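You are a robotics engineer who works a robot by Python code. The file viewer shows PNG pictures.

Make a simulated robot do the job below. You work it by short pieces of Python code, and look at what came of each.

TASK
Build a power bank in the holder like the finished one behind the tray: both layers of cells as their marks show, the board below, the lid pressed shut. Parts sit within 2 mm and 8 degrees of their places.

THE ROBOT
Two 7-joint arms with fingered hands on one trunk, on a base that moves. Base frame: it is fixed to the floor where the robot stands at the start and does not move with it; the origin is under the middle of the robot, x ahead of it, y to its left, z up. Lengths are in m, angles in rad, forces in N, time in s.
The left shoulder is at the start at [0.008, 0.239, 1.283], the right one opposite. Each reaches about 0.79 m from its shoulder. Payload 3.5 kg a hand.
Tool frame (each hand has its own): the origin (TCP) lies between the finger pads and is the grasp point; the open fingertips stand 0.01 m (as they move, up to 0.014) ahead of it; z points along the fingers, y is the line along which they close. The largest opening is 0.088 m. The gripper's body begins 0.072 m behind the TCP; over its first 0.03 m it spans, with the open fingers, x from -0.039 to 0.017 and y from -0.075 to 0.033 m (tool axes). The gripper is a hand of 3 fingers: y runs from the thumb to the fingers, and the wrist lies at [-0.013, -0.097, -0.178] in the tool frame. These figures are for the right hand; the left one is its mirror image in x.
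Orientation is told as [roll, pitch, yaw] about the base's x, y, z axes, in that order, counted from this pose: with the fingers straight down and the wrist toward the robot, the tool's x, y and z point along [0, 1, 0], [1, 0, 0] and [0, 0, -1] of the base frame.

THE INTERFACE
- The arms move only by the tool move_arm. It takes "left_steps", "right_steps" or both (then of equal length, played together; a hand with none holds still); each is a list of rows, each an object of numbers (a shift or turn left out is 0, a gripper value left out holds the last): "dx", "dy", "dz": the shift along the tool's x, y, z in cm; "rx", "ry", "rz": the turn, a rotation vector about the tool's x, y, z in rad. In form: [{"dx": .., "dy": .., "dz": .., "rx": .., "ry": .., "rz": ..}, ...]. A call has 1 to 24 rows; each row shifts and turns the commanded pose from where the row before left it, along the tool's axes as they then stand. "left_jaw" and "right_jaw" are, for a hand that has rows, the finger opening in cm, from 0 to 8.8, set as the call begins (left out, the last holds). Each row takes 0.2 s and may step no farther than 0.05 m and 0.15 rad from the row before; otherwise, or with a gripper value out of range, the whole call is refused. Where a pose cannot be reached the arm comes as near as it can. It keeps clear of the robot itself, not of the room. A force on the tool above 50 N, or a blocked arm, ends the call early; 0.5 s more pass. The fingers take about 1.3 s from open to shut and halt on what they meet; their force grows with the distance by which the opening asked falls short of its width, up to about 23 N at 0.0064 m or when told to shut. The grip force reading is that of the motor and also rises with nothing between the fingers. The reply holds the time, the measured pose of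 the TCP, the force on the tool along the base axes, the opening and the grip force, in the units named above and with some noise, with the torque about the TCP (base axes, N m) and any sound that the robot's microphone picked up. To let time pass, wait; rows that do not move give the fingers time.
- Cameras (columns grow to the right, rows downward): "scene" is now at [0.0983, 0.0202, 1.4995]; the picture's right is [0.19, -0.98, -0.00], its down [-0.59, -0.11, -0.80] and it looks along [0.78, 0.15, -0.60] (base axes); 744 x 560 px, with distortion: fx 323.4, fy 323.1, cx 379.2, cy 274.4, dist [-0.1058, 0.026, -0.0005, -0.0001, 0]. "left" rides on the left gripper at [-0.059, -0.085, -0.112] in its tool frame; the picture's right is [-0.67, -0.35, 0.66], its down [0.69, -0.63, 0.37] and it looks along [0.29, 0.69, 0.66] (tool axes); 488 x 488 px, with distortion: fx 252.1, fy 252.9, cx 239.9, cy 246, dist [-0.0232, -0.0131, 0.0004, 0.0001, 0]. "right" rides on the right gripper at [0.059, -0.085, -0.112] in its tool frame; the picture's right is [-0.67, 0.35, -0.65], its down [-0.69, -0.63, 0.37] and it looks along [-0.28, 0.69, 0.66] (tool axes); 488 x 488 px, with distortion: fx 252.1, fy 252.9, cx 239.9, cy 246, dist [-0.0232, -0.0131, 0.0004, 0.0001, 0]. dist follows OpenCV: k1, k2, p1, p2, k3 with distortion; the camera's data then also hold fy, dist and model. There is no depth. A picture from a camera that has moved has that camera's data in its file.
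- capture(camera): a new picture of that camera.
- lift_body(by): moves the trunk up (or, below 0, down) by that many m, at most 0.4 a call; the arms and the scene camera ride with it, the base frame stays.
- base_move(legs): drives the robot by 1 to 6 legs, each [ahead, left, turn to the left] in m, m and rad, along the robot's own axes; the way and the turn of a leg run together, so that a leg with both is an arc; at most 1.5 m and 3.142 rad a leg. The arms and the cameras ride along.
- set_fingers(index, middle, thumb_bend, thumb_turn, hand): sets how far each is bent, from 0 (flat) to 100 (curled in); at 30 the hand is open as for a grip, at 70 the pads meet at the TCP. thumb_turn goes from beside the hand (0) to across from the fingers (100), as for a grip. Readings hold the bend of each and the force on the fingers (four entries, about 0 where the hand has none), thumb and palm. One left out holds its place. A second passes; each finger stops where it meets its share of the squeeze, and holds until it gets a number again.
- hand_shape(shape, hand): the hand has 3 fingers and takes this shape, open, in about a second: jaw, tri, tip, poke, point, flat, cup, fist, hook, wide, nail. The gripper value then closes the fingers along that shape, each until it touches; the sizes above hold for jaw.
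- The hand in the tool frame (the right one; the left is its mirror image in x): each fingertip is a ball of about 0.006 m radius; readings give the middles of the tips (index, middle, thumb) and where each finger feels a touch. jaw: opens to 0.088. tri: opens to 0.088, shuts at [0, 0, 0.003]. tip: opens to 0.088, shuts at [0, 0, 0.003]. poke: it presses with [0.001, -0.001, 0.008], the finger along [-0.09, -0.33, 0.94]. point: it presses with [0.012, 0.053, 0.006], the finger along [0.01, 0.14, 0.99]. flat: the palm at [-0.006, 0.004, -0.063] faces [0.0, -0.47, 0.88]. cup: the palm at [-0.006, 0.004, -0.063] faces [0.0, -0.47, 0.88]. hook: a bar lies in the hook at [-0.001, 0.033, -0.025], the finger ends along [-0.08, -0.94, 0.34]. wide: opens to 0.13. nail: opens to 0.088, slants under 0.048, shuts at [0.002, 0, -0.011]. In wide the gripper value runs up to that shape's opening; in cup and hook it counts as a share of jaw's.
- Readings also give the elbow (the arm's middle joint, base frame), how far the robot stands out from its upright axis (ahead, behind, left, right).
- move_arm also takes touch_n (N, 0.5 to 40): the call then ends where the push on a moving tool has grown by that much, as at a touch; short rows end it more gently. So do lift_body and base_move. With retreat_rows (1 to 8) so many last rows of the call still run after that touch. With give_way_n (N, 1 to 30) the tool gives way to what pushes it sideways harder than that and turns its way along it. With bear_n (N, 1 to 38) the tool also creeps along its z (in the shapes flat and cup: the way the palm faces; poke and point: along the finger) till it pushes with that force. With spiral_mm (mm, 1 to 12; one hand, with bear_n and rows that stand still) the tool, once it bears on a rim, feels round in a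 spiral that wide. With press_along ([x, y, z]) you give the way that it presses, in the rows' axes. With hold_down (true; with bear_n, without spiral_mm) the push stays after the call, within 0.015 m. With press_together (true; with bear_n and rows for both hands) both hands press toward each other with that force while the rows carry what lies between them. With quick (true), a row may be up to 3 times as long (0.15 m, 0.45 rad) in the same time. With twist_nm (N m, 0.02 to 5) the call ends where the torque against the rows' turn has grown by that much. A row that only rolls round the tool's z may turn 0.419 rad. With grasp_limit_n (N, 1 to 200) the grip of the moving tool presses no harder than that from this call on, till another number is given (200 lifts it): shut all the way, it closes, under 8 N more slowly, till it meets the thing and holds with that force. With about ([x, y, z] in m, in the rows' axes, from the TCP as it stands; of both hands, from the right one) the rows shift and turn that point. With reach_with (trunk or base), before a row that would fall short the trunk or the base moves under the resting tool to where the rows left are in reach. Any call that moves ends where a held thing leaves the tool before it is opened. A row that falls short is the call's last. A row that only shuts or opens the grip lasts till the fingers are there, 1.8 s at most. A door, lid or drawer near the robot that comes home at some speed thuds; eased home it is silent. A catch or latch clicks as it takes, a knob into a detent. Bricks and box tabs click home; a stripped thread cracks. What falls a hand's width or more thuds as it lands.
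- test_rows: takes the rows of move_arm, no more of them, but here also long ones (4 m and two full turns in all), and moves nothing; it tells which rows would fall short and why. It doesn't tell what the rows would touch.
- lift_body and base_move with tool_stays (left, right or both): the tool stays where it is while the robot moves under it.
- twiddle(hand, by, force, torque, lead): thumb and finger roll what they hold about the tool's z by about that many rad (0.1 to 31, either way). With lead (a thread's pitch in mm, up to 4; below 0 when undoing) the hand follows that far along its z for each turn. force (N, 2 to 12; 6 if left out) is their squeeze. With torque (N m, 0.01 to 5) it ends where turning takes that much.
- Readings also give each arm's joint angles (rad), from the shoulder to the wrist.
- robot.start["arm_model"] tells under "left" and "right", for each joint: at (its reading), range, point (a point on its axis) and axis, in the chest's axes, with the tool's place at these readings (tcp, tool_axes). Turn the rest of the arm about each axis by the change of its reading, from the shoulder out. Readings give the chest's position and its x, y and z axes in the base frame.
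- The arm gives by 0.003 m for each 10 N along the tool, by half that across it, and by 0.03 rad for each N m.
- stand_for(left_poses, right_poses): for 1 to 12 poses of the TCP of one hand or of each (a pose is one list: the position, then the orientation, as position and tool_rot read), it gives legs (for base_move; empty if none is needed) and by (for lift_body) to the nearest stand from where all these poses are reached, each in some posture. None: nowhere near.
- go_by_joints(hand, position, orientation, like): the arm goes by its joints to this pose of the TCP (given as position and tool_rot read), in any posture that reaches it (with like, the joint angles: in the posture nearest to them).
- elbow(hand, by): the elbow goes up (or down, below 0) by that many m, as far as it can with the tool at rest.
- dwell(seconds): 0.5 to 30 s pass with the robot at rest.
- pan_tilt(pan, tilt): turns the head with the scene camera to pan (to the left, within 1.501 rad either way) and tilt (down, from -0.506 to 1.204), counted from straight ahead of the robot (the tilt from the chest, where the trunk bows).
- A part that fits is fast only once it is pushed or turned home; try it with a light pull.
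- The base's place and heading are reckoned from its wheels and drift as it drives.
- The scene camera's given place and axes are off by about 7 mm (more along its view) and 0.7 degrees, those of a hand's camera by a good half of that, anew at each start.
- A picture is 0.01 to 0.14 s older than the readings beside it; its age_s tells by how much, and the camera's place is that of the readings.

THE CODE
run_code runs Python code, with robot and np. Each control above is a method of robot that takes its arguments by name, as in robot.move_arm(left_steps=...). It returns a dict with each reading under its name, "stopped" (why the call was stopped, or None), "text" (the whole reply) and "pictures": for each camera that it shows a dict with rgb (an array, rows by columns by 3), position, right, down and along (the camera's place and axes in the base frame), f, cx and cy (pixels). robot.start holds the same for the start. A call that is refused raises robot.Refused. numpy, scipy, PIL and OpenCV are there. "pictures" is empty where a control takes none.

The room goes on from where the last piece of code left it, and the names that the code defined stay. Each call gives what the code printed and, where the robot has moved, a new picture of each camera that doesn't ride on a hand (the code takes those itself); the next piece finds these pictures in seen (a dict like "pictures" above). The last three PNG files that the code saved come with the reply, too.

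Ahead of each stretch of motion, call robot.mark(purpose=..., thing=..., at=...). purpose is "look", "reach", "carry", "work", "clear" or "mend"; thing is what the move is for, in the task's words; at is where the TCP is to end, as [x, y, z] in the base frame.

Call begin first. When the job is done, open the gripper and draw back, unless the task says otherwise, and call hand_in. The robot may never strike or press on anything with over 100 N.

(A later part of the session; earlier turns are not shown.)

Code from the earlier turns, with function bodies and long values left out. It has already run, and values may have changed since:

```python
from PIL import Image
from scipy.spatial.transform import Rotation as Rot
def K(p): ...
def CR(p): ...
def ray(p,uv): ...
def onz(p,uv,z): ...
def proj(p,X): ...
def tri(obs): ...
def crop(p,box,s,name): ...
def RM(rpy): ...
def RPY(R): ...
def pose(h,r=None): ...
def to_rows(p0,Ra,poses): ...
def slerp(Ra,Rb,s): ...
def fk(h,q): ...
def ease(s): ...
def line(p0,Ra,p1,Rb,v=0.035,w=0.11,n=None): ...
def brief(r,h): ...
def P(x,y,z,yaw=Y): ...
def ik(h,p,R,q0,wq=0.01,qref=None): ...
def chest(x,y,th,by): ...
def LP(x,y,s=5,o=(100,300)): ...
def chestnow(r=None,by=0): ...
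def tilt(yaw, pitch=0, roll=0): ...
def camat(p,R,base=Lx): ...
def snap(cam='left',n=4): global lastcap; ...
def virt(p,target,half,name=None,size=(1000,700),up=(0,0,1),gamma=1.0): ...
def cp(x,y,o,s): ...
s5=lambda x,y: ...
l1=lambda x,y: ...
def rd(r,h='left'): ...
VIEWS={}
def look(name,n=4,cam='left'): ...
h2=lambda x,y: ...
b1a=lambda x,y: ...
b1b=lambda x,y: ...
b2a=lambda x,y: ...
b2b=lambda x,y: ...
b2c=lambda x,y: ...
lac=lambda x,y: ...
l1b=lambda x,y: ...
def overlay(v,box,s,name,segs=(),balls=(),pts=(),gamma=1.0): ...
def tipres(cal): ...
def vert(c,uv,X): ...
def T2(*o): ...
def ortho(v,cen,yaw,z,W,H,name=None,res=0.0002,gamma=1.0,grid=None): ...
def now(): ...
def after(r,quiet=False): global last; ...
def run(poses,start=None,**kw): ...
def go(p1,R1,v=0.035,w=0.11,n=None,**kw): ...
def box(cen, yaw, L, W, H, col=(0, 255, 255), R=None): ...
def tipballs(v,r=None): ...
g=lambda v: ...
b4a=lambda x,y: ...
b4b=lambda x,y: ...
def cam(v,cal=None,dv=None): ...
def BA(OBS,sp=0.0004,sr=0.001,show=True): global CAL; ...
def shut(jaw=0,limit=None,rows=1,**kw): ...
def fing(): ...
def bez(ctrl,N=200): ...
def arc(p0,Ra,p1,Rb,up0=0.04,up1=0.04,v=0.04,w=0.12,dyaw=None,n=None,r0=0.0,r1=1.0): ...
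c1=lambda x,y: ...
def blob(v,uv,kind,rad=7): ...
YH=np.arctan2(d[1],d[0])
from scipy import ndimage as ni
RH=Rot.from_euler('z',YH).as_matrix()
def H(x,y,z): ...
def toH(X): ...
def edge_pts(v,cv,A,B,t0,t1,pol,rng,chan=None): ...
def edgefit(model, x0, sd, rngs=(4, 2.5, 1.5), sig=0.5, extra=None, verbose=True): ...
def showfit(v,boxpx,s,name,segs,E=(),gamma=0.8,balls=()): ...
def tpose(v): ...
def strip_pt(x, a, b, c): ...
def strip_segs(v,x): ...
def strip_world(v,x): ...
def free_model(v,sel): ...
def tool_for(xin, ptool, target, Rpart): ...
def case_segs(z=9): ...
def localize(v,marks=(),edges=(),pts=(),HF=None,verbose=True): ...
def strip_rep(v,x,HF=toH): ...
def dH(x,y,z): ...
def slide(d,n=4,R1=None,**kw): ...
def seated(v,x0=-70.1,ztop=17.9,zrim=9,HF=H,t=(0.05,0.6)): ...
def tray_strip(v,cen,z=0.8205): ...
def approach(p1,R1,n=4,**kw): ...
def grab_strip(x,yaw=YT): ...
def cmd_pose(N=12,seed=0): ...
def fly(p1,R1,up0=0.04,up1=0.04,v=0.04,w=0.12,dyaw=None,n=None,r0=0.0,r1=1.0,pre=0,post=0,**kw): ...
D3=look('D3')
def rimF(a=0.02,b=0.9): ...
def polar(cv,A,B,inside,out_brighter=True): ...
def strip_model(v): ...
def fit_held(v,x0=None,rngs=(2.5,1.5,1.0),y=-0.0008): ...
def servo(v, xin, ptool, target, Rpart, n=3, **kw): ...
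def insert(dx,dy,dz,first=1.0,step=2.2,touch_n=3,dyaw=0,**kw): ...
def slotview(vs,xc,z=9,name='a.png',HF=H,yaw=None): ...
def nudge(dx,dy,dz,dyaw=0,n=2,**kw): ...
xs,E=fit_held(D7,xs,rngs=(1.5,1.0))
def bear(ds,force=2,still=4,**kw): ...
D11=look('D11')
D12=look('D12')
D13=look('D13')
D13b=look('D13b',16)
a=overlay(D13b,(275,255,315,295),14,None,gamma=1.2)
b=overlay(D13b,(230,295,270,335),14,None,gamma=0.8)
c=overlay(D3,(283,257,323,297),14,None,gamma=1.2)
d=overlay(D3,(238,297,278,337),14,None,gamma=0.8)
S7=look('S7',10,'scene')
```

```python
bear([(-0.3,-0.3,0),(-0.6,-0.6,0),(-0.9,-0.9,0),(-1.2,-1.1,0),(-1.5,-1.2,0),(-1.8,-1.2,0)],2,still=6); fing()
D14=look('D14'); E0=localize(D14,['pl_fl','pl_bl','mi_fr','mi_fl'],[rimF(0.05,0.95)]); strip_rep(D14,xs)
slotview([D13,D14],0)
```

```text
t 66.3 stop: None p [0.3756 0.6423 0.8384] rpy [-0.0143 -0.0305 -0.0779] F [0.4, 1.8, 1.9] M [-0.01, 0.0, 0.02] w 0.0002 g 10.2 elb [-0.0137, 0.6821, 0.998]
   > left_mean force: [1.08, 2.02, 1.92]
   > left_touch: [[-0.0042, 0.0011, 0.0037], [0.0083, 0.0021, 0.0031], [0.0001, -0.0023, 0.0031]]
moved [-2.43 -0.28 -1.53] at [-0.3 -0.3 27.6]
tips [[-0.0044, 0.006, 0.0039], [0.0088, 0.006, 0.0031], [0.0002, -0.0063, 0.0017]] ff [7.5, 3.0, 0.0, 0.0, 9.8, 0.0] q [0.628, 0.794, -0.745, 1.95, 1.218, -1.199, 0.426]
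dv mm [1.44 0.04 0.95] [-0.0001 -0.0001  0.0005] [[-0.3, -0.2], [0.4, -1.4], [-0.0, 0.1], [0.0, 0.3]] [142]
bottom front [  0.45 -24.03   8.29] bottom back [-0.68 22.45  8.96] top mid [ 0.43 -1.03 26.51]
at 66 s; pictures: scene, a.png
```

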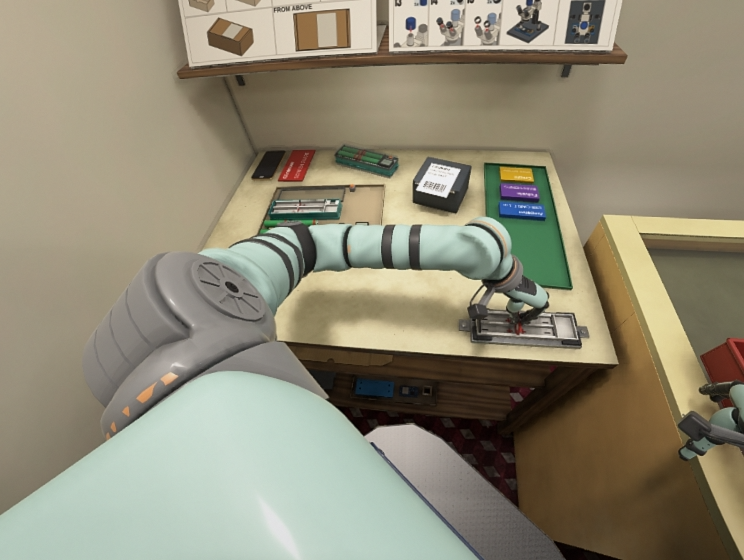

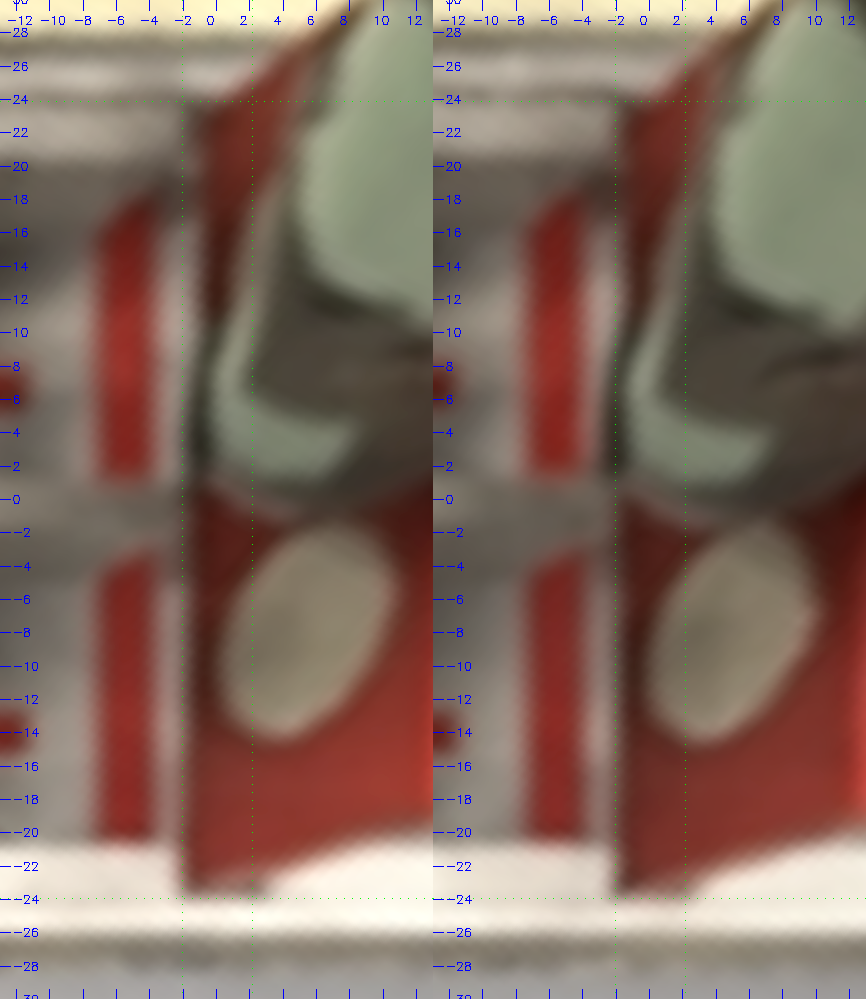

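```python
bear([(0.1,0.15,0),(0.2,0.3,0)],5,still=6); fing()
D15=look('D15'); E0=localize(D15,['pl_fl','mi_fr','mi_fl'],[rimF(0.05,0.95)]); strip_rep(D15,xs)
slotview([D14,D15],0)
```

```text
t 68.2 stop: None p [0.3769 0.6425 0.8363] rpy [-0.0149 -0.0347 -0.0768] F [1.8, 3.9, 5.2] M [-0.02, -0.04, 0.06] w 0.0002 g 9.7 elb [-0.0136, 0.6833, 0.9964]
   > left_mean force: [1.45, 3.48, 4.12]
   > left_touch: [[-0.0037, 0.0014, 0.0036], [0.0087, 0.002, 0.0025], [0.0007, -0.0015, 0.0025]]
moved [ 1.28  0.3  -2.06] at [ 1.  -0.  25.5]
tips [[-0.0044, 0.006, 0.0039], [0.0088, 0.006, 0.0031], [0.0002, -0.0063, 0.0017]] ff [8.2, 3.2, 0.0, 0.0, 10.2, 0.0] q [0.625, 0.792, -0.747, 1.948, 1.215, -1.194, 0.422]
dv mm [0.68 0.35 0.72] [ 0.0004  0.0006 -0.0004] [[-0.2, -0.1], [0.0, 0.3], [-0.2, 0.1]] [143]
bottom front [  1.04 -23.41   6.  ] bottom back [-0.09 23.07  6.66] top mid [ 0.96 -0.42 24.22]
at 68 s; pictures: scene, a.png
```

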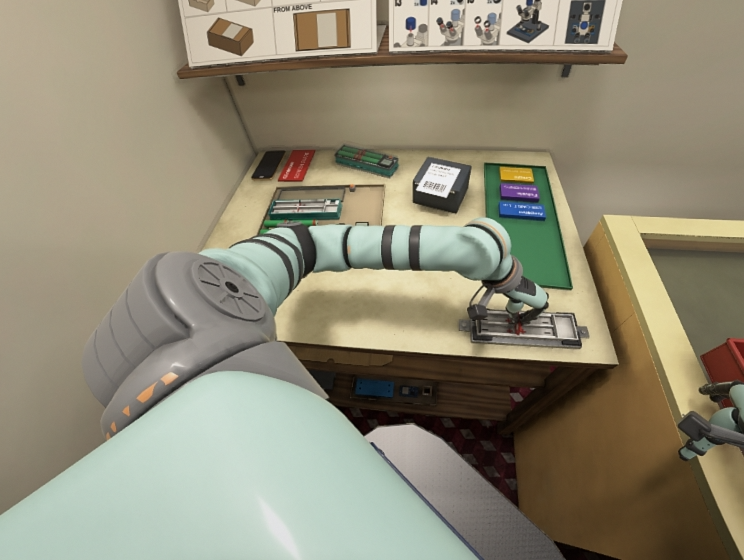

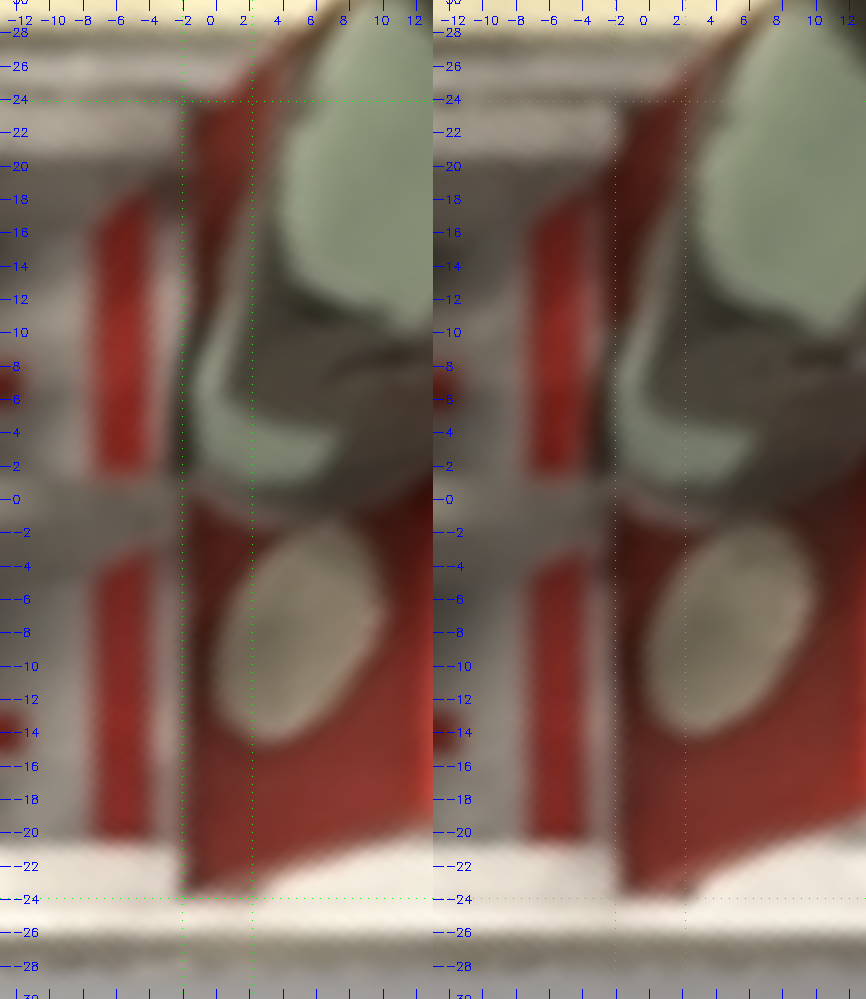

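```python
bear([(0.1,0.3,0),(0.2,0.6,0),(0.3,0.9,0),(0.3,1.2,0)],3,still=6); fing()
D16=look('D16'); E0=localize(D16,['pl_fl','mi_fr','mi_fl'],[rimF(0.05,0.95)]); strip_rep(D16,xs)
slotview([D15,D16],0)
```

```text
t 70.3 stop: None p [0.3765 0.6439 0.8363] rpy [-0.015  -0.0343 -0.077 ] F [0.5, 1.7, 3.2] M [-0.02, 0.0, 0.0] w 0.0002 g 9.7 elb [-0.0136, 0.6833, 0.9964]
   > left_mean force: [1.05, 1.93, 3.11]
   > left_touch: [[-0.0041, 0.0004, 0.0041], [0.0094, 0.0019, 0.0027], [-0.0002, -0.0018, 0.0032]]
moved [-0.54  1.34 -0.04] at [ 0.5  1.3 25.5]
tips [[-0.0044, 0.006, 0.0039], [0.0088, 0.006, 0.0031], [0.0002, -0.0063, 0.0017]] ff [7.9, 2.9, 0.0, 0.0, 10.1, 0.1] q [0.628, 0.792, -0.747, 1.943, 1.218, -1.192, 0.417]
dv mm [ 1.29 -0.3   0.67] [ 0.0003  0.0008 -0.0006] [[-0.6, -0.3], [0.1, 0.3], [-0.1, 0.2]] [143]
bottom front [  1.1  -22.73   5.93] bottom back [-0.02 23.75  6.57] top mid [ 1.04  0.28 24.14]
at 70 s; pictures: scene, a.png
```

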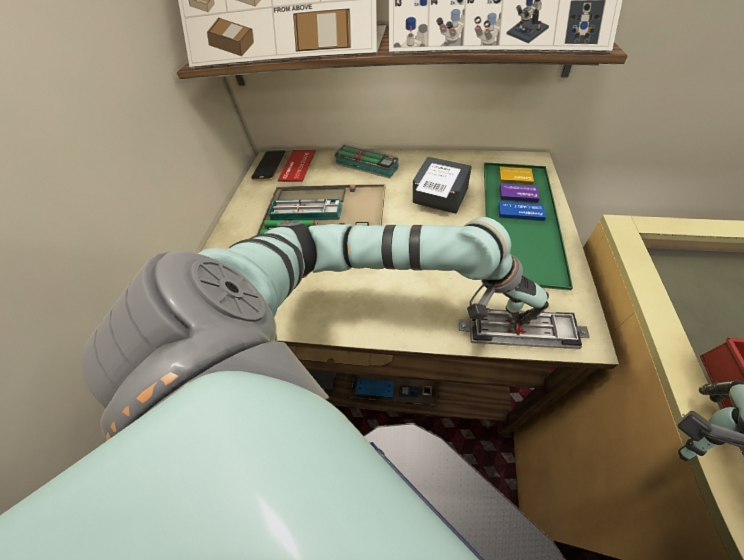

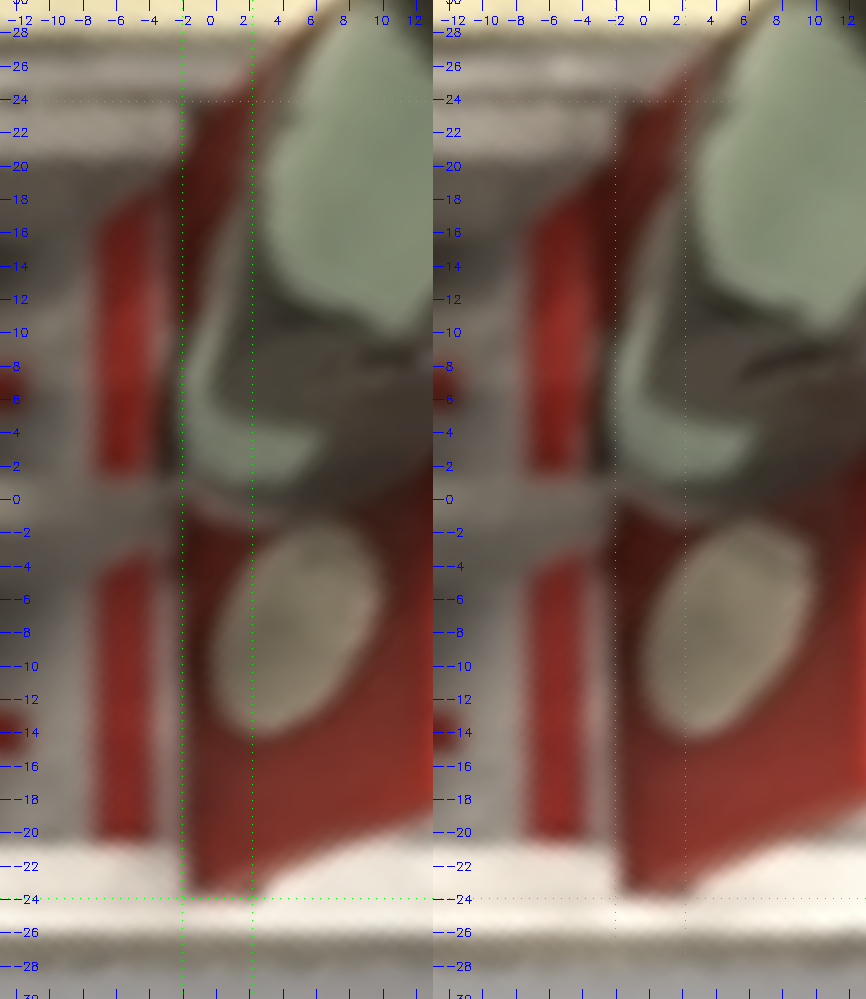

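```python
def strip_model2(v,sel):
    m0=strip_model(v)
    return lambda x:[m0(x)[i] for i in sel]
for n in ['D14','D15','D16']:
    v=VIEWS[n]; x,E=edgefit(strip_model2(v,[0,1,2,4]),[-0.0007,-0.0012,0.001,0.06,-0.03 if n!='D14' else 0.02,0.0],[0.0015,0.0001,0.0012,0.1,0.08,0.06],rngs=(2.5,1.5,1.0)); strip_rep(v,x)
showfit(D16,(230,235,320,335),11,'a.png',case_segs()+strip_segs(D16,x),E,gamma=0.8);
overlay(D16,(230,235,320,335),11,'b.png',gamma=0.8);
```

```text
fit [-0.0003 -0.0012  0.0015  0.0503  0.0242  0.0093] sd [0.0002 0.0001 0.0003 0.0087 0.0169 0.0115] rms 0.24 [11, 9, 21, 2]
bottom front [ -0.47 -23.7    8.92] bottom back [-0.24 22.79  9.38] top mid [-0.   -0.63 27.04]
fit [ 0.0003 -0.0012  0.001   0.046  -0.0515  0.0215] sd [0.0002 0.0001 0.0003 0.0091 0.015  0.0108] rms 0.17 [9, 10, 21, 2]
bottom front [ -0.13 -23.74   8.89] bottom back [ 0.7  22.65  5.84] top mid [ 0.51  0.63 25.23]
fit [-0.0001 -0.0012  0.001   0.0556 -0.0649  0.025 ] sd [0.0002 0.0001 0.0003 0.009  0.0146 0.0105] rms 0.22 [9, 10, 21, 2]
bottom front [ -0.33 -23.72   9.12] bottom back [ 0.68 22.62  5.43] top mid [ 0.58  0.86 25.11]
at 70 s; pictures: a.png, b.png
```

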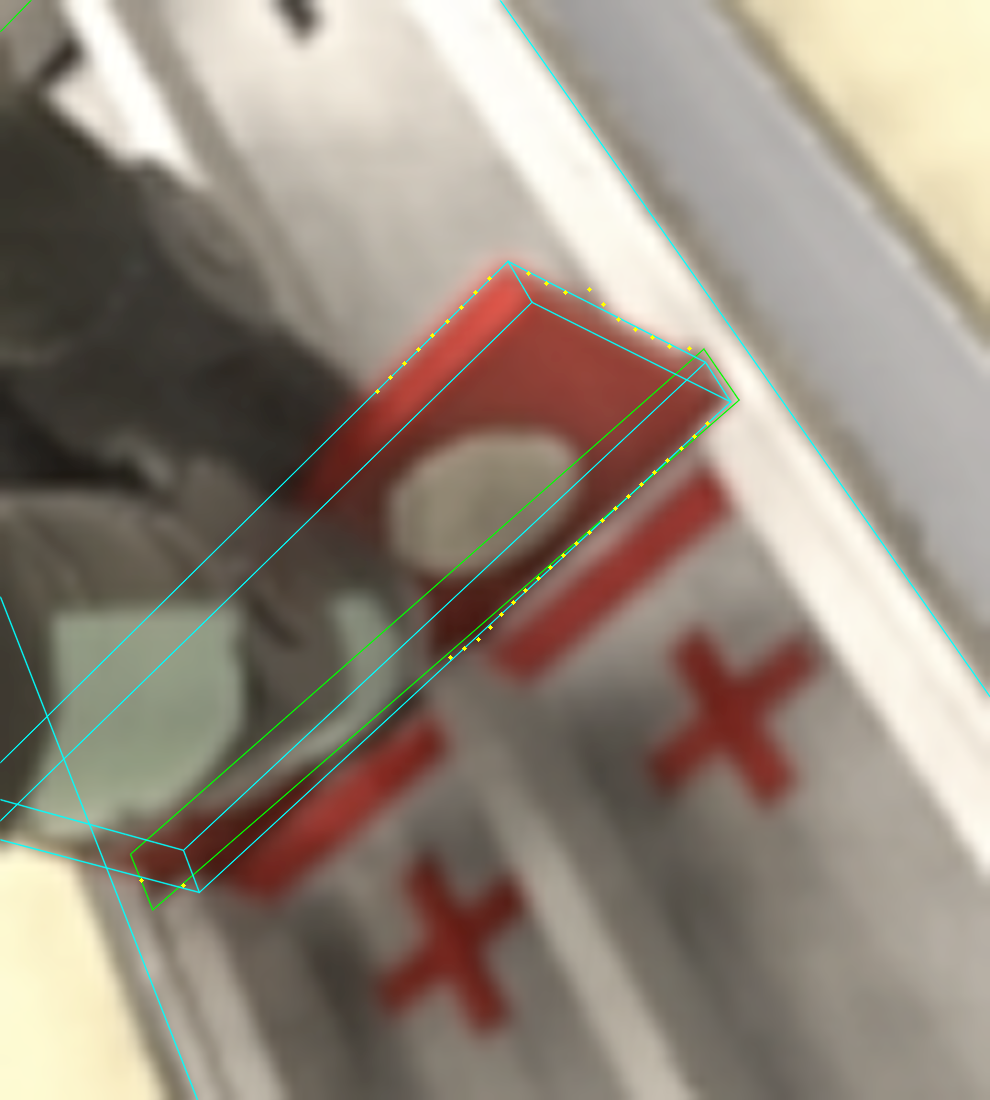

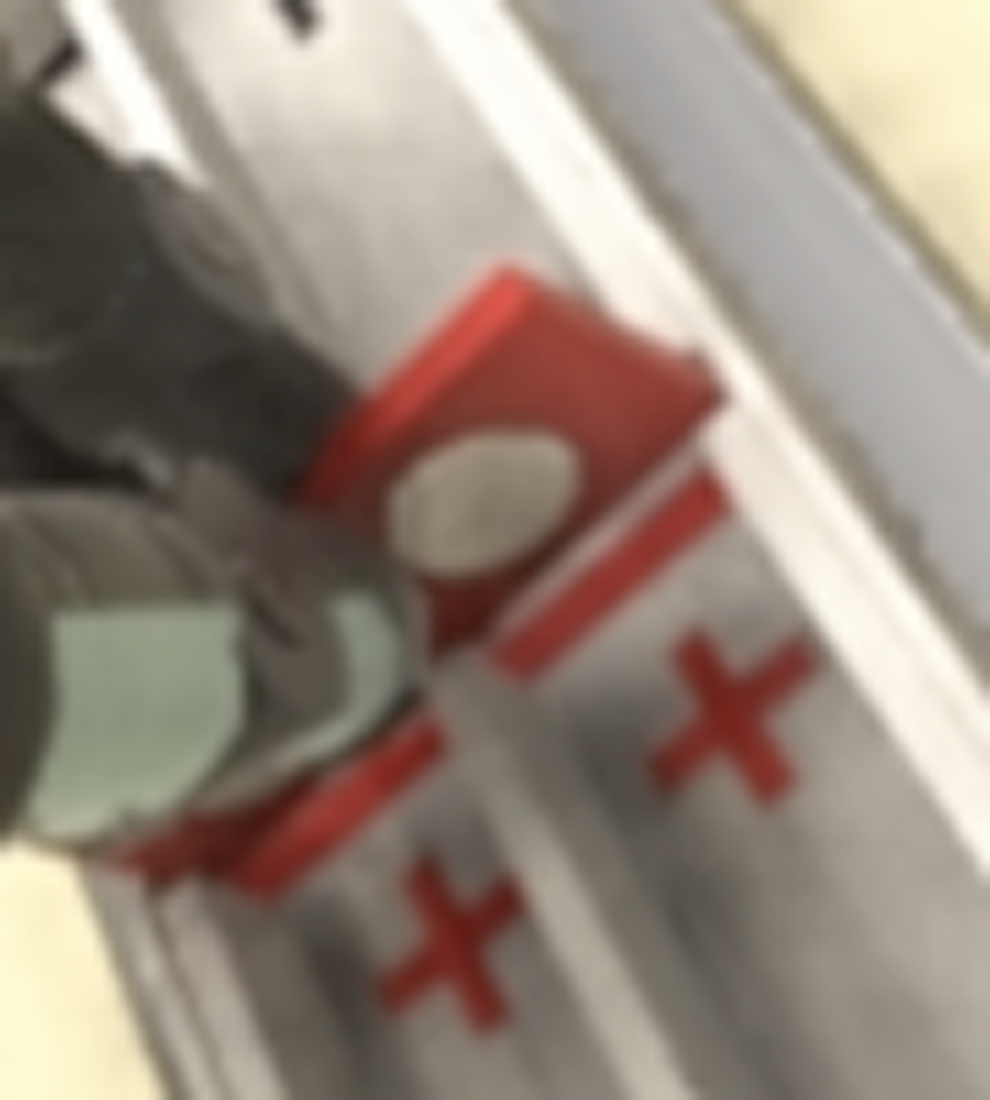

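```python
nudge(0.1,0.9,1.3,0,n=2)
D17=look('D17'); E0=localize(D17,['pl_fl','mi_fr','mi_fl'],[rimF(0.05,0.95)])
x,E=edgefit(strip_model2(D17,[0,1,2,4]),x,[0.0015,0.0001,0.0012,0.1,0.08,0.06],rngs=(2.5,1.5,1.0)); strip_rep(D17,x)
slotview([D16,D17],0)
```

```text
t 71.2 stop: None p [0.3772 0.6423 0.8377] rpy [-0.0163 -0.0323 -0.0781] F [0.7, 0.5, 1.4] M [-0.02, 0.0, 0.01] w 0.0002 g 9.9 elb [-0.0114, 0.6816, 0.9947]
   > left_touch: [[-0.0039, 0.0019, 0.0041], [0.0087, 0.0018, 0.0033], [-0.0012, -0.0021, 0.0026]]
moved [ 0.85 -1.57  1.44] at [ 1.3 -0.3 26.9]
dv mm [0.96 1.21 0.06] [0.0004 0.0006 0.0003] [[-0.3, -0.1], [0.1, 0.3], [-0.1, 0.1]] [144]
fit [-0.0004 -0.0012  0.0014  0.0757 -0.0355  0.0195] sd [0.0002 0.0001 0.0003 0.0089 0.0142 0.0099] rms 0.28 [10, 10, 21, 2]
bottom front [ -0.05 -23.65   8.88] bottom back [ 0.68 22.78  6.49] top mid [ 1.11  0.48 25.55]
at 71 s; pictures: scene, a.png
```

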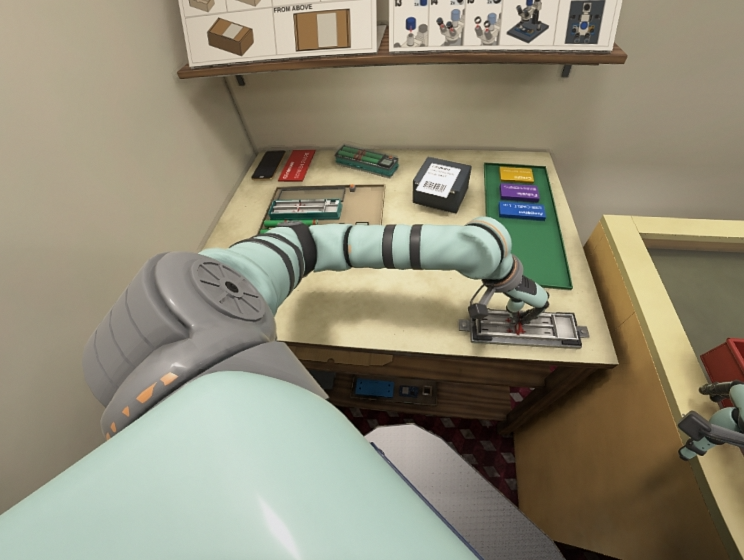

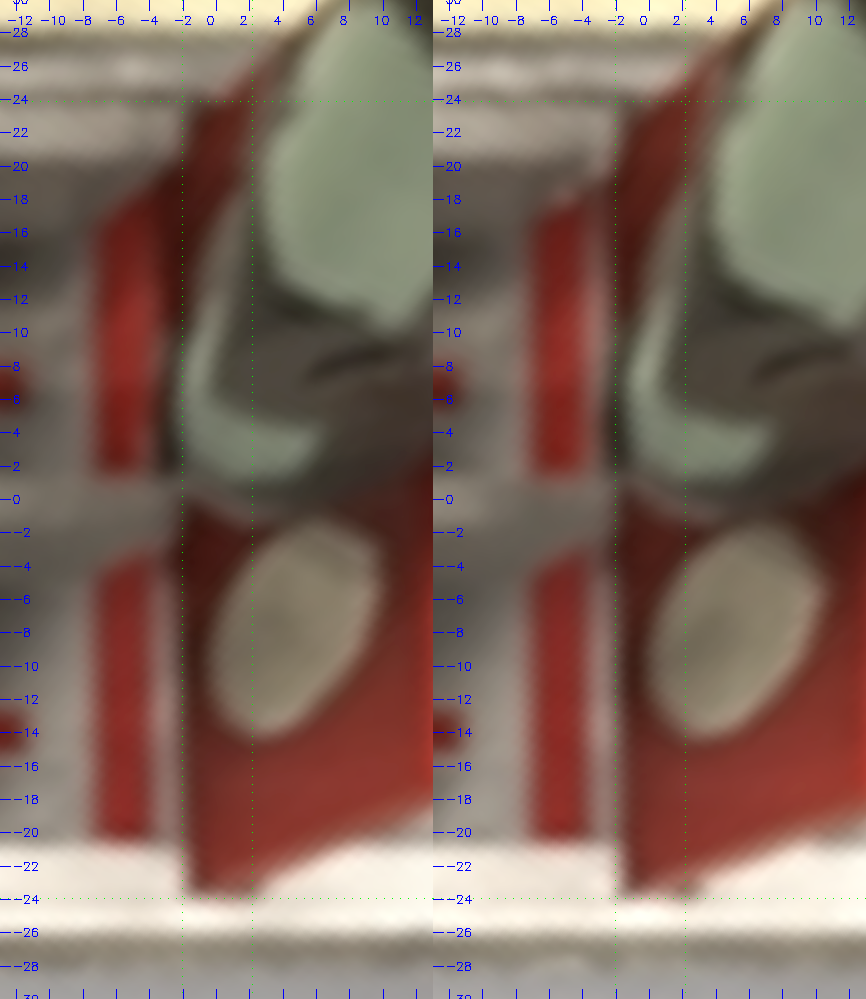

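```python
nudge(0.0,2.0,0.2,0,n=3)
D18=look('D18'); E0=localize(D18,['pl_fl','mi_fr','mi_fl'],[rimF(0.05,0.95)])
x,E=edgefit(strip_model2(D18,[0,1,2,4]),x,[0.0015,0.0001,0.0012,0.1,0.08,0.06],rngs=(2.5,1.5,1.0)); strip_rep(D18,x)
slotview([D17,D18],0)
```

```text
t 72.1 stop: None p [0.3768 0.6457 0.8365] rpy [-0.0175 -0.0332 -0.0771] F [-0.3, -2.1, 1.4] M [-0.01, 0.0, 0.01] w 0.0002 g 10.0 elb [-0.0081, 0.6834, 0.9946]
   > left_touch: [[-0.0049, 0.0008, 0.0043], [0.0079, 0.0019, 0.0039], [-0.002, -0.0012, 0.0028]]
moved [-0.64  3.4  -1.19] at [ 0.7  3.1 25.7]
dv mm [ 1.19 -0.65  0.33] [ 0.0004  0.0009 -0.0012] [[-0.7, -0.1], [0.0, 0.3], [-0.2, 0.1]] [144]
fit [-0.0008 -0.0012  0.0012  0.0439 -0.0798  0.0269] sd [0.0002 0.0001 0.0003 0.0087 0.0171 0.0135] rms 0.19 [10, 10, 21, 2]
bottom front [ -0.1  -23.17   9.23] bottom back [ 1.05 23.1   4.74] top mid [ 0.7   1.69 24.8 ]
at 72 s; pictures: scene, a.png
```

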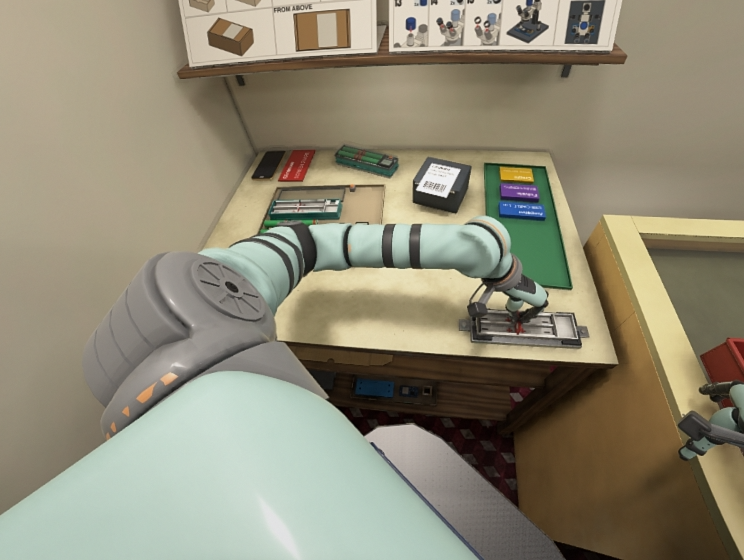

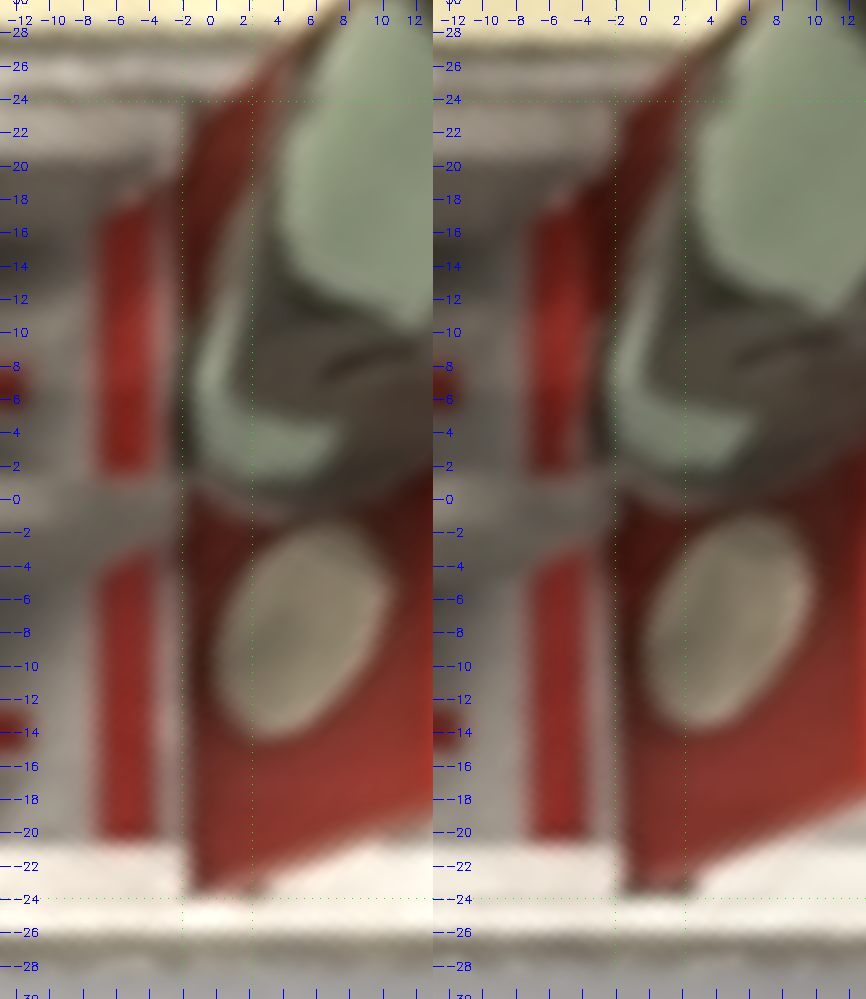

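```python
p,R=now(); RX=lambda a:Rot.from_rotvec(RH[:,0]*a).as_matrix()
ps=[(p+dH(0,dy,dz),RX(a)@R) for dy,dz,a in [(-0.4,-0.8,0.015),(-0.9,-1.7,0.03),(-1.5,-2.8,0.04),(-2.1,-4.2,0.04),(-2.4,-5.8,0.04),(-2.4,-7.4,0.04),(-2.4,-9,0.04)]]
p1,R1=run(ps,(p,R),touch_n=4); print(toH(p1)); fing()
D19=look('D19'); E0=localize(D19,['pl_fl','mi_fr','mi_fl'],[rimF(0.05,0.95)])
x,E=edgefit(strip_model2(D19,[0,1]),[-0.0007,-0.0012,0.001,0.05,-0.02,0.02],[0.0015,0.0001,0.0012,0.04,0.05,0.02],rngs=(3.5,2,1.0)); strip_rep(D19,x)
showfit(D19,(230,235,320,335),11,'a.png',case_segs()+strip_segs(D19,x),E,gamma=0.8);
```

```text
t 73.5 stop: stopped in row 5 (left hand): the force on the tool changed by as much as was asked; the commanded pose now lies on the row's line, as far along as the tool got p [0.3781 0.6438 0.837 ] rpy [ 0.017  -0.0369 -0.0778] F [-0.3, 0.0, 2.3] M [-0.05, 0.01, -0.03] w 0.0002 g 10.1 elb [-0.0129, 0.6839, 0.9942]
   > left_touch: [[-0.0055, 0.0006, 0.0033], [0.0093, 0.0024, 0.003], [-0.001, -0.0022, 0.0033]]
   > stopped in row 5 (left hand): the force on the tool changed by as much as was asked; the commanded pose now lies on the row's line, as far along as the tool got
[ 2.0906  1.3301 26.2426]
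tips [[-0.0044, 0.006, 0.0039], [0.0088, 0.006, 0.0031], [-0.0006, -0.0058, 0.0025]] ff [7.6, 2.5, 0.0, 0.0, 10.3, 0.0] q [0.625, 0.787, -0.752, 1.95, 1.175, -1.197, 0.426]
dv mm [ 0.44  0.57 -0.62] [ 0.0004  0.0012 -0.0004] [[-0.2, -0.2], [0.2, 0.6], [-0.2, 0.1]] [145]
fit [-0.0002 -0.0012  0.001   0.053  -0.1219  0.0114] sd [0.0002 0.0001 0.0006 0.0373 0.0258 0.0205] rms 0.18 [9, 11]
bottom front [  0.86 -23.3    9.25] bottom back [ 1.24 22.95  4.4 ] top mid [ 1.37  1.69 24.63]
at 74 s; pictures: scene, a.png
```

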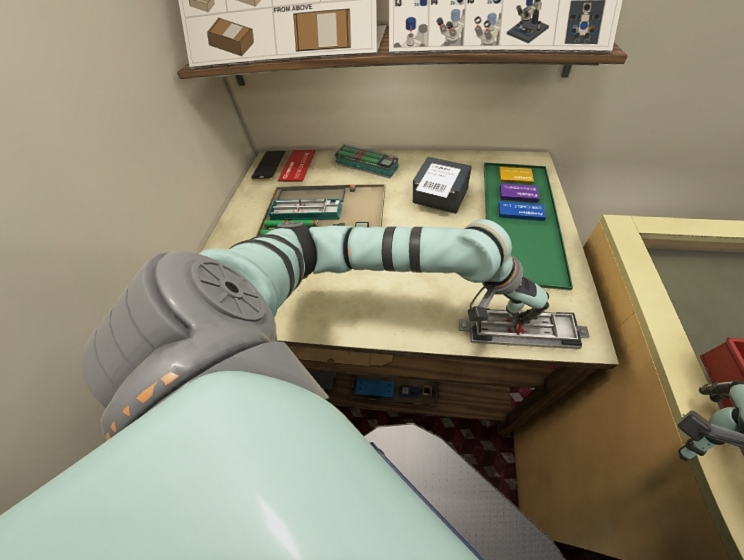

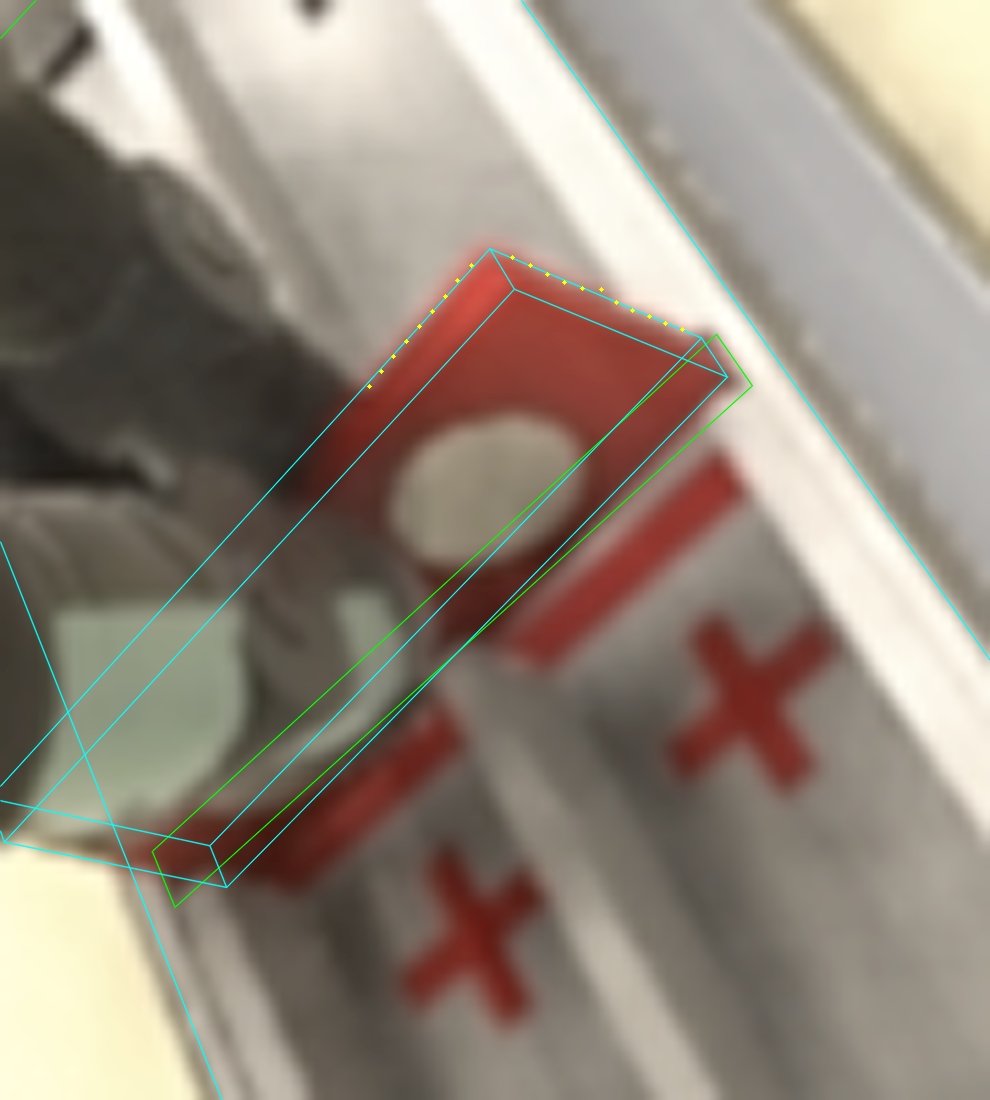

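```python
def prof(v,A,B,w,n=81):
    cv=cam(v);A,B,w=map(np.array,(A,B,w));out=0
    for k in(-1,0,1):
        X=np.array([H(*(A+(B-A)*t+k*w)) for t in np.linspace(0,1,n)]);u=proj(cv,X)
        out=out+np.stack([ni.map_coordinates(v['rgb'][...,c].astype(float),u[:,::-1].T,order=3) for c in range(3)],-1)/3
    return out
try:
    import matplotlib; matplotlib.use('Agg'); import matplotlib.pyplot as plt; MPL=True
except Exception as e: MPL=False; print(e)
xs_=np.linspace(-5,5,81)
def cross(p,x,lo,hi):
    g=np.gradient(ni.gaussian_filter1d(p,2));m=(x>lo)&(x<hi);i=np.argmax(abs(g)*m);return round(float(x[i]),2)
for n in ['D3','D4','D7','D8','D9','D10','D12','D13','D14','D16','D17','D18','D19']:
    v=VIEWS[n];a=prof(v,(-5,-21.8,9),(5,-21.8,9),(0,0.4,0))[:,1];b=prof(v,(-5,-18.5,9),(5,-18.5,9),(0,0.8,0))[:,1];c=prof(v,(-5,22,9),(5,22,9),(0,0.5,0))[:,1]
    yy=np.linspace(-27,-19,81);d=prof(v,(1.2,-27,9),(1.2,-19,9),(0.3,0,0))[:,1]
    print(n,'white edge',cross(a,xs_,-3.5,0),'strip edge',cross(b,xs_,-2.9,0.5),'back',cross(c,xs_,-3.5,0),'wall',cross(d,yy,-25,-22.5),'outer',cross(d,yy,-27,-25.2),a[16:44:2].round().astype(int).tolist())
print(cross(prof(D3,(-5,-22.9,9),(5,-22.9,9),(0,0.2,0))[:,1],xs_,0.5,4))
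slotview([D3,D18,D19],0)
```

```text
No module named 'matplotlib'
D3 white edge -2.12 strip edge -2.88 back -2.25 wall -23.9 outer -26.0 [229, 218, 201, 178, 154, 131, 116, 107, 105, 106, 109, 112, 114, 114]
D4 white edge -2.12 strip edge -0.88 back -2.38 wall -23.9 outer -25.9 [227, 216, 200, 180, 158, 138, 120, 105, 91, 78, 67, 58, 53, 50]
D7 white edge -2.38 strip edge -2.12 back -2.0 wall -24.0 outer -26.0 [141, 126, 109, 91, 72, 57, 48, 45, 47, 50, 54, 57, 61, 64]
D8 white edge -3.38 strip edge -2.88 back -2.88 wall -24.0 outer -26.0 [72, 57, 50, 47, 47, 48, 50, 52, 54, 57, 60, 63, 65, 67]
D9 white edge -2.25 strip edge -2.12 back -1.88 wall -24.0 outer -26.0 [199, 182, 157, 128, 100, 76, 58, 49, 45, 46, 48, 51, 53, 55]
D10 white edge -2.62 strip edge -2.25 back -1.88 wall -24.1 outer -26.0 [159, 135, 108, 82, 62, 49, 42, 41, 41, 43, 44, 44, 45, 45]
D12 white edge -2.75 strip edge -2.38 back -2.0 wall -24.1 outer -26.0 [135, 112, 88, 67, 53, 44, 42, 42, 43, 45, 46, 47, 48, 50]
D13 white edge -2.25 strip edge -2.0 back -2.0 wall -24.0 outer -26.1 [187, 171, 148, 122, 97, 75, 59, 50, 46, 47, 48, 50, 52, 53]
D14 white edge -2.12 strip edge -2.0 back -2.0 wall -24.0 outer -26.0 [186, 174, 155, 132, 107, 83, 64, 50, 43, 41, 41, 43, 44, 45]
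D16 white edge -1.88 strip edge -2.0 back -2.0 wall -24.1 outer -26.0 [195, 187, 174, 154, 130, 105, 81, 62, 49, 43, 42, 43, 45, 47]
D17 white edge -1.75 strip edge -1.75 back -1.88 wall -24.0 outer -26.0 [210, 204, 194, 176, 153, 125, 97, 72, 55, 46, 43, 43, 45, 47]
D18 white edge -1.62 strip edge -1.62 back -1.88 wall -23.9 outer -26.0 [210, 207, 199, 185, 164, 139, 111, 85, 65, 52, 47, 46, 48, 50]
D19 white edge -1.12 strip edge -1.5 back -1.75 wall -24.0 outer -26.1 [195, 193, 192, 188, 181, 169, 151, 127, 101, 77, 60, 50, 46, 45]
2.62
at 74 s; pictures: a.png
```

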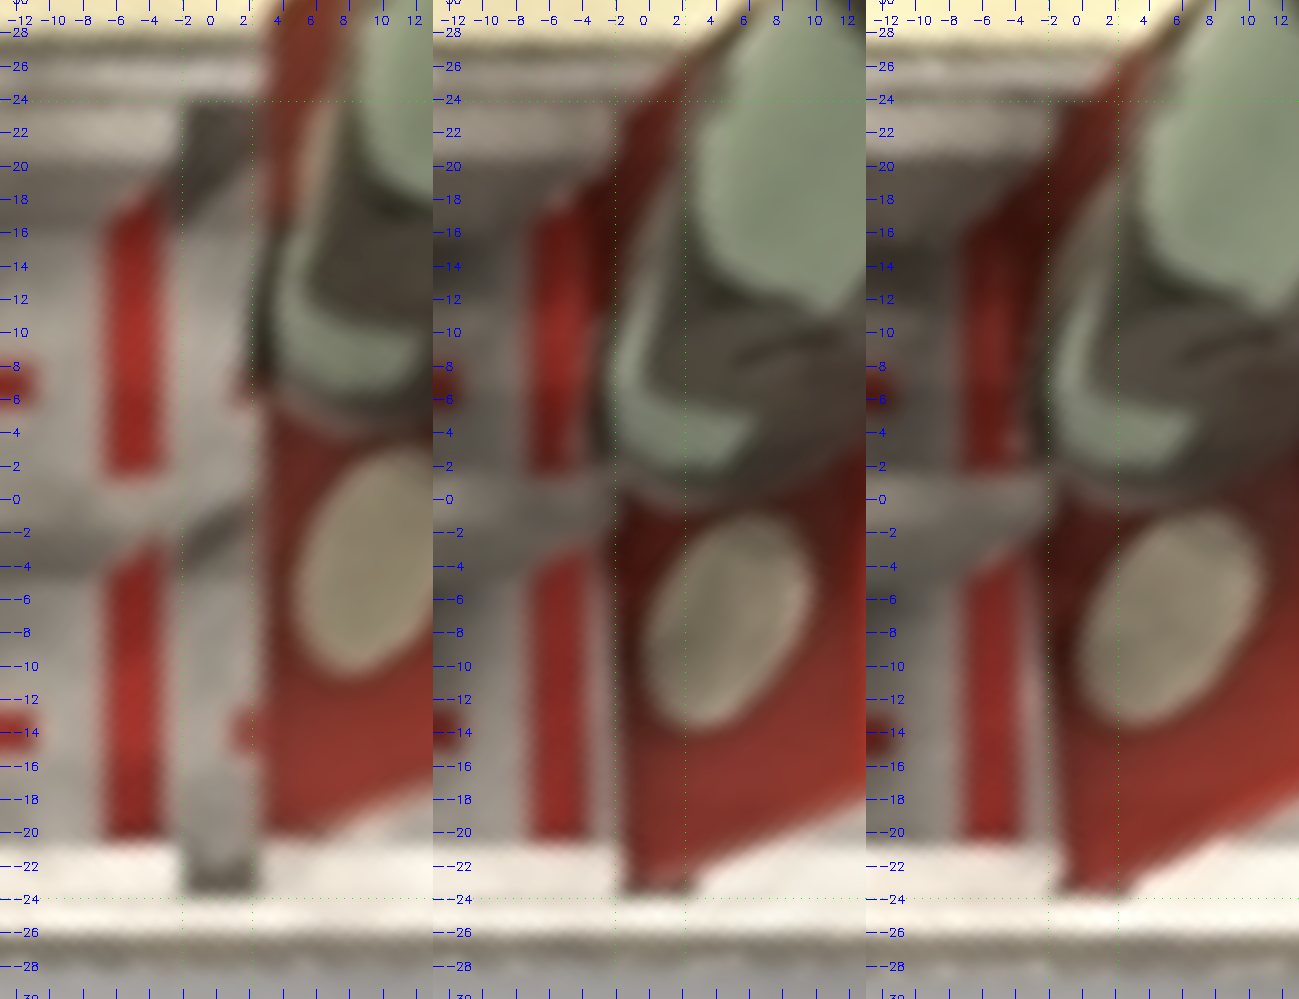

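```python
bear([(-0.12*i,0.03*i,0,-0.011*i) for i in range(1,8)],1.5,still=3); fing()
D20=look('D20'); E0=localize(D20,['pl_fl','mi_fr','mi_fl'],[rimF(0.05,0.95)])
x,E=edgefit(strip_model2(D20,[0,1]),[-0.0004,-0.0012,0.001,0.05,-0.08,0.0],[0.0015,0.0001,0.0012,0.04,0.05,0.04],rngs=(3.5,2,1.0)); strip_rep(D20,x)
slotview([D19,D20],0)
```

```text
t 75.7 stop: None p [0.3776 0.6433 0.8358] rpy [ 0.0224 -0.0349 -0.1579] F [1.1, 2.0, 2.4] M [-0.03, -0.05, 0.03] w 0.0002 g 10.4 elb [-0.0137, 0.6891, 1.0013]
   > left_mean force: [1.21, 1.03, 2.1]
   > left_touch: [[-0.0055, 0.0025, 0.0043], [0.0089, 0.0008, 0.003], [-0.0002, -0.0022, 0.0031]]
moved [-0.44 -0.58 -1.25] at [ 1.6  0.7 25. ]
tips [[-0.0044, 0.006, 0.0039], [0.0088, 0.006, 0.0031], [-0.0006, -0.0058, 0.0025]] ff [8.4, 2.0, 0.0, 0.0, 9.7, 0.1] q [0.642, 0.805, -0.763, 1.934, 1.244, -1.168, 0.314]
dv mm [0.49 0.93 0.51] [ 0.0006  0.0004 -0.0004] [[-0.7, 0.4], [-0.0, 0.1], [-0.3, 0.0]] [141]
fit [-0.0005 -0.0012  0.0009  0.0532 -0.1251 -0.0416] sd [0.0003 0.0001 0.0006 0.0382 0.0281 0.0372] rms 0.28 [10, 11]
bottom front [ -0.3  -23.64   9.1 ] bottom back [ 1.31 22.59  4.34] top mid [ 0.94  1.29 24.52]
at 76 s; pictures: scene, a.png
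```

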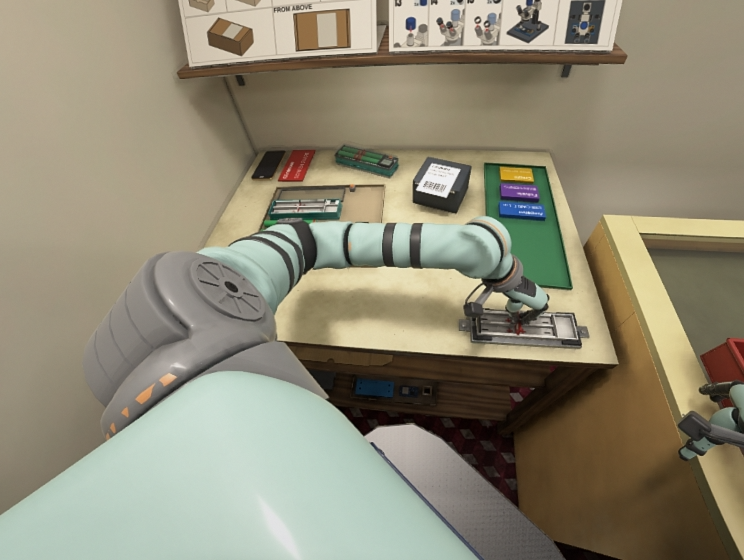

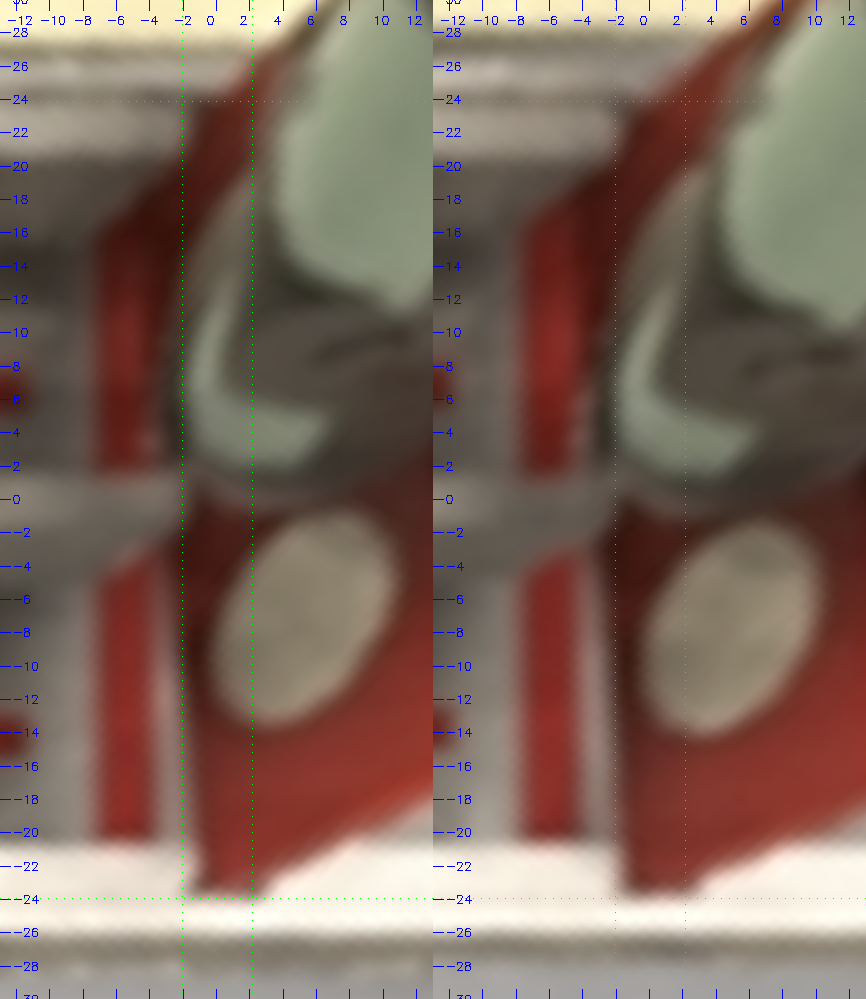

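```python
shut(0.8); fing()
D21=look('D21'); E0=localize(D21,['pl_fl','mi_fr','mi_fl'],[rimF(0.05,0.95)])
showfit(D21,(230,235,320,335),10,'a.png',case_segs()+box(H(0,0,17.6),YH,0.0032,0.0465,0.0176,(255,0,255)),gamma=0.8);
```

```text
t 77.2 stop: None p [0.3765 0.644  0.8361] rpy [ 0.0233 -0.0351 -0.1583] F [0.3, -0.1, 0.6] M [-0.02, 0.0, 0.0] w 0.0092 g 0.1 elb [-0.0139, 0.6845, 0.9998]
   > left_mean force: [0.32, 0.25, 0.92]
tips [[-0.0052, 0.0099, 0.0024], [0.0096, 0.0102, 0.0034], [-0.0015, -0.0114, 0.0037]] ff [0.1, 0.0, 0.0, 0.0, 0.0, 0.0] q [0.641, 0.803, -0.764, 1.934, 1.243, -1.168, 0.314]
dv mm [ 1.37  0.05 -0.19] [ 0.0006  0.0007 -0.0009] [[-0.8, 0.4], [0.0, 0.1], [-0.2, 0.0]] [140]
at 77 s; pictures: scene, a.png
```

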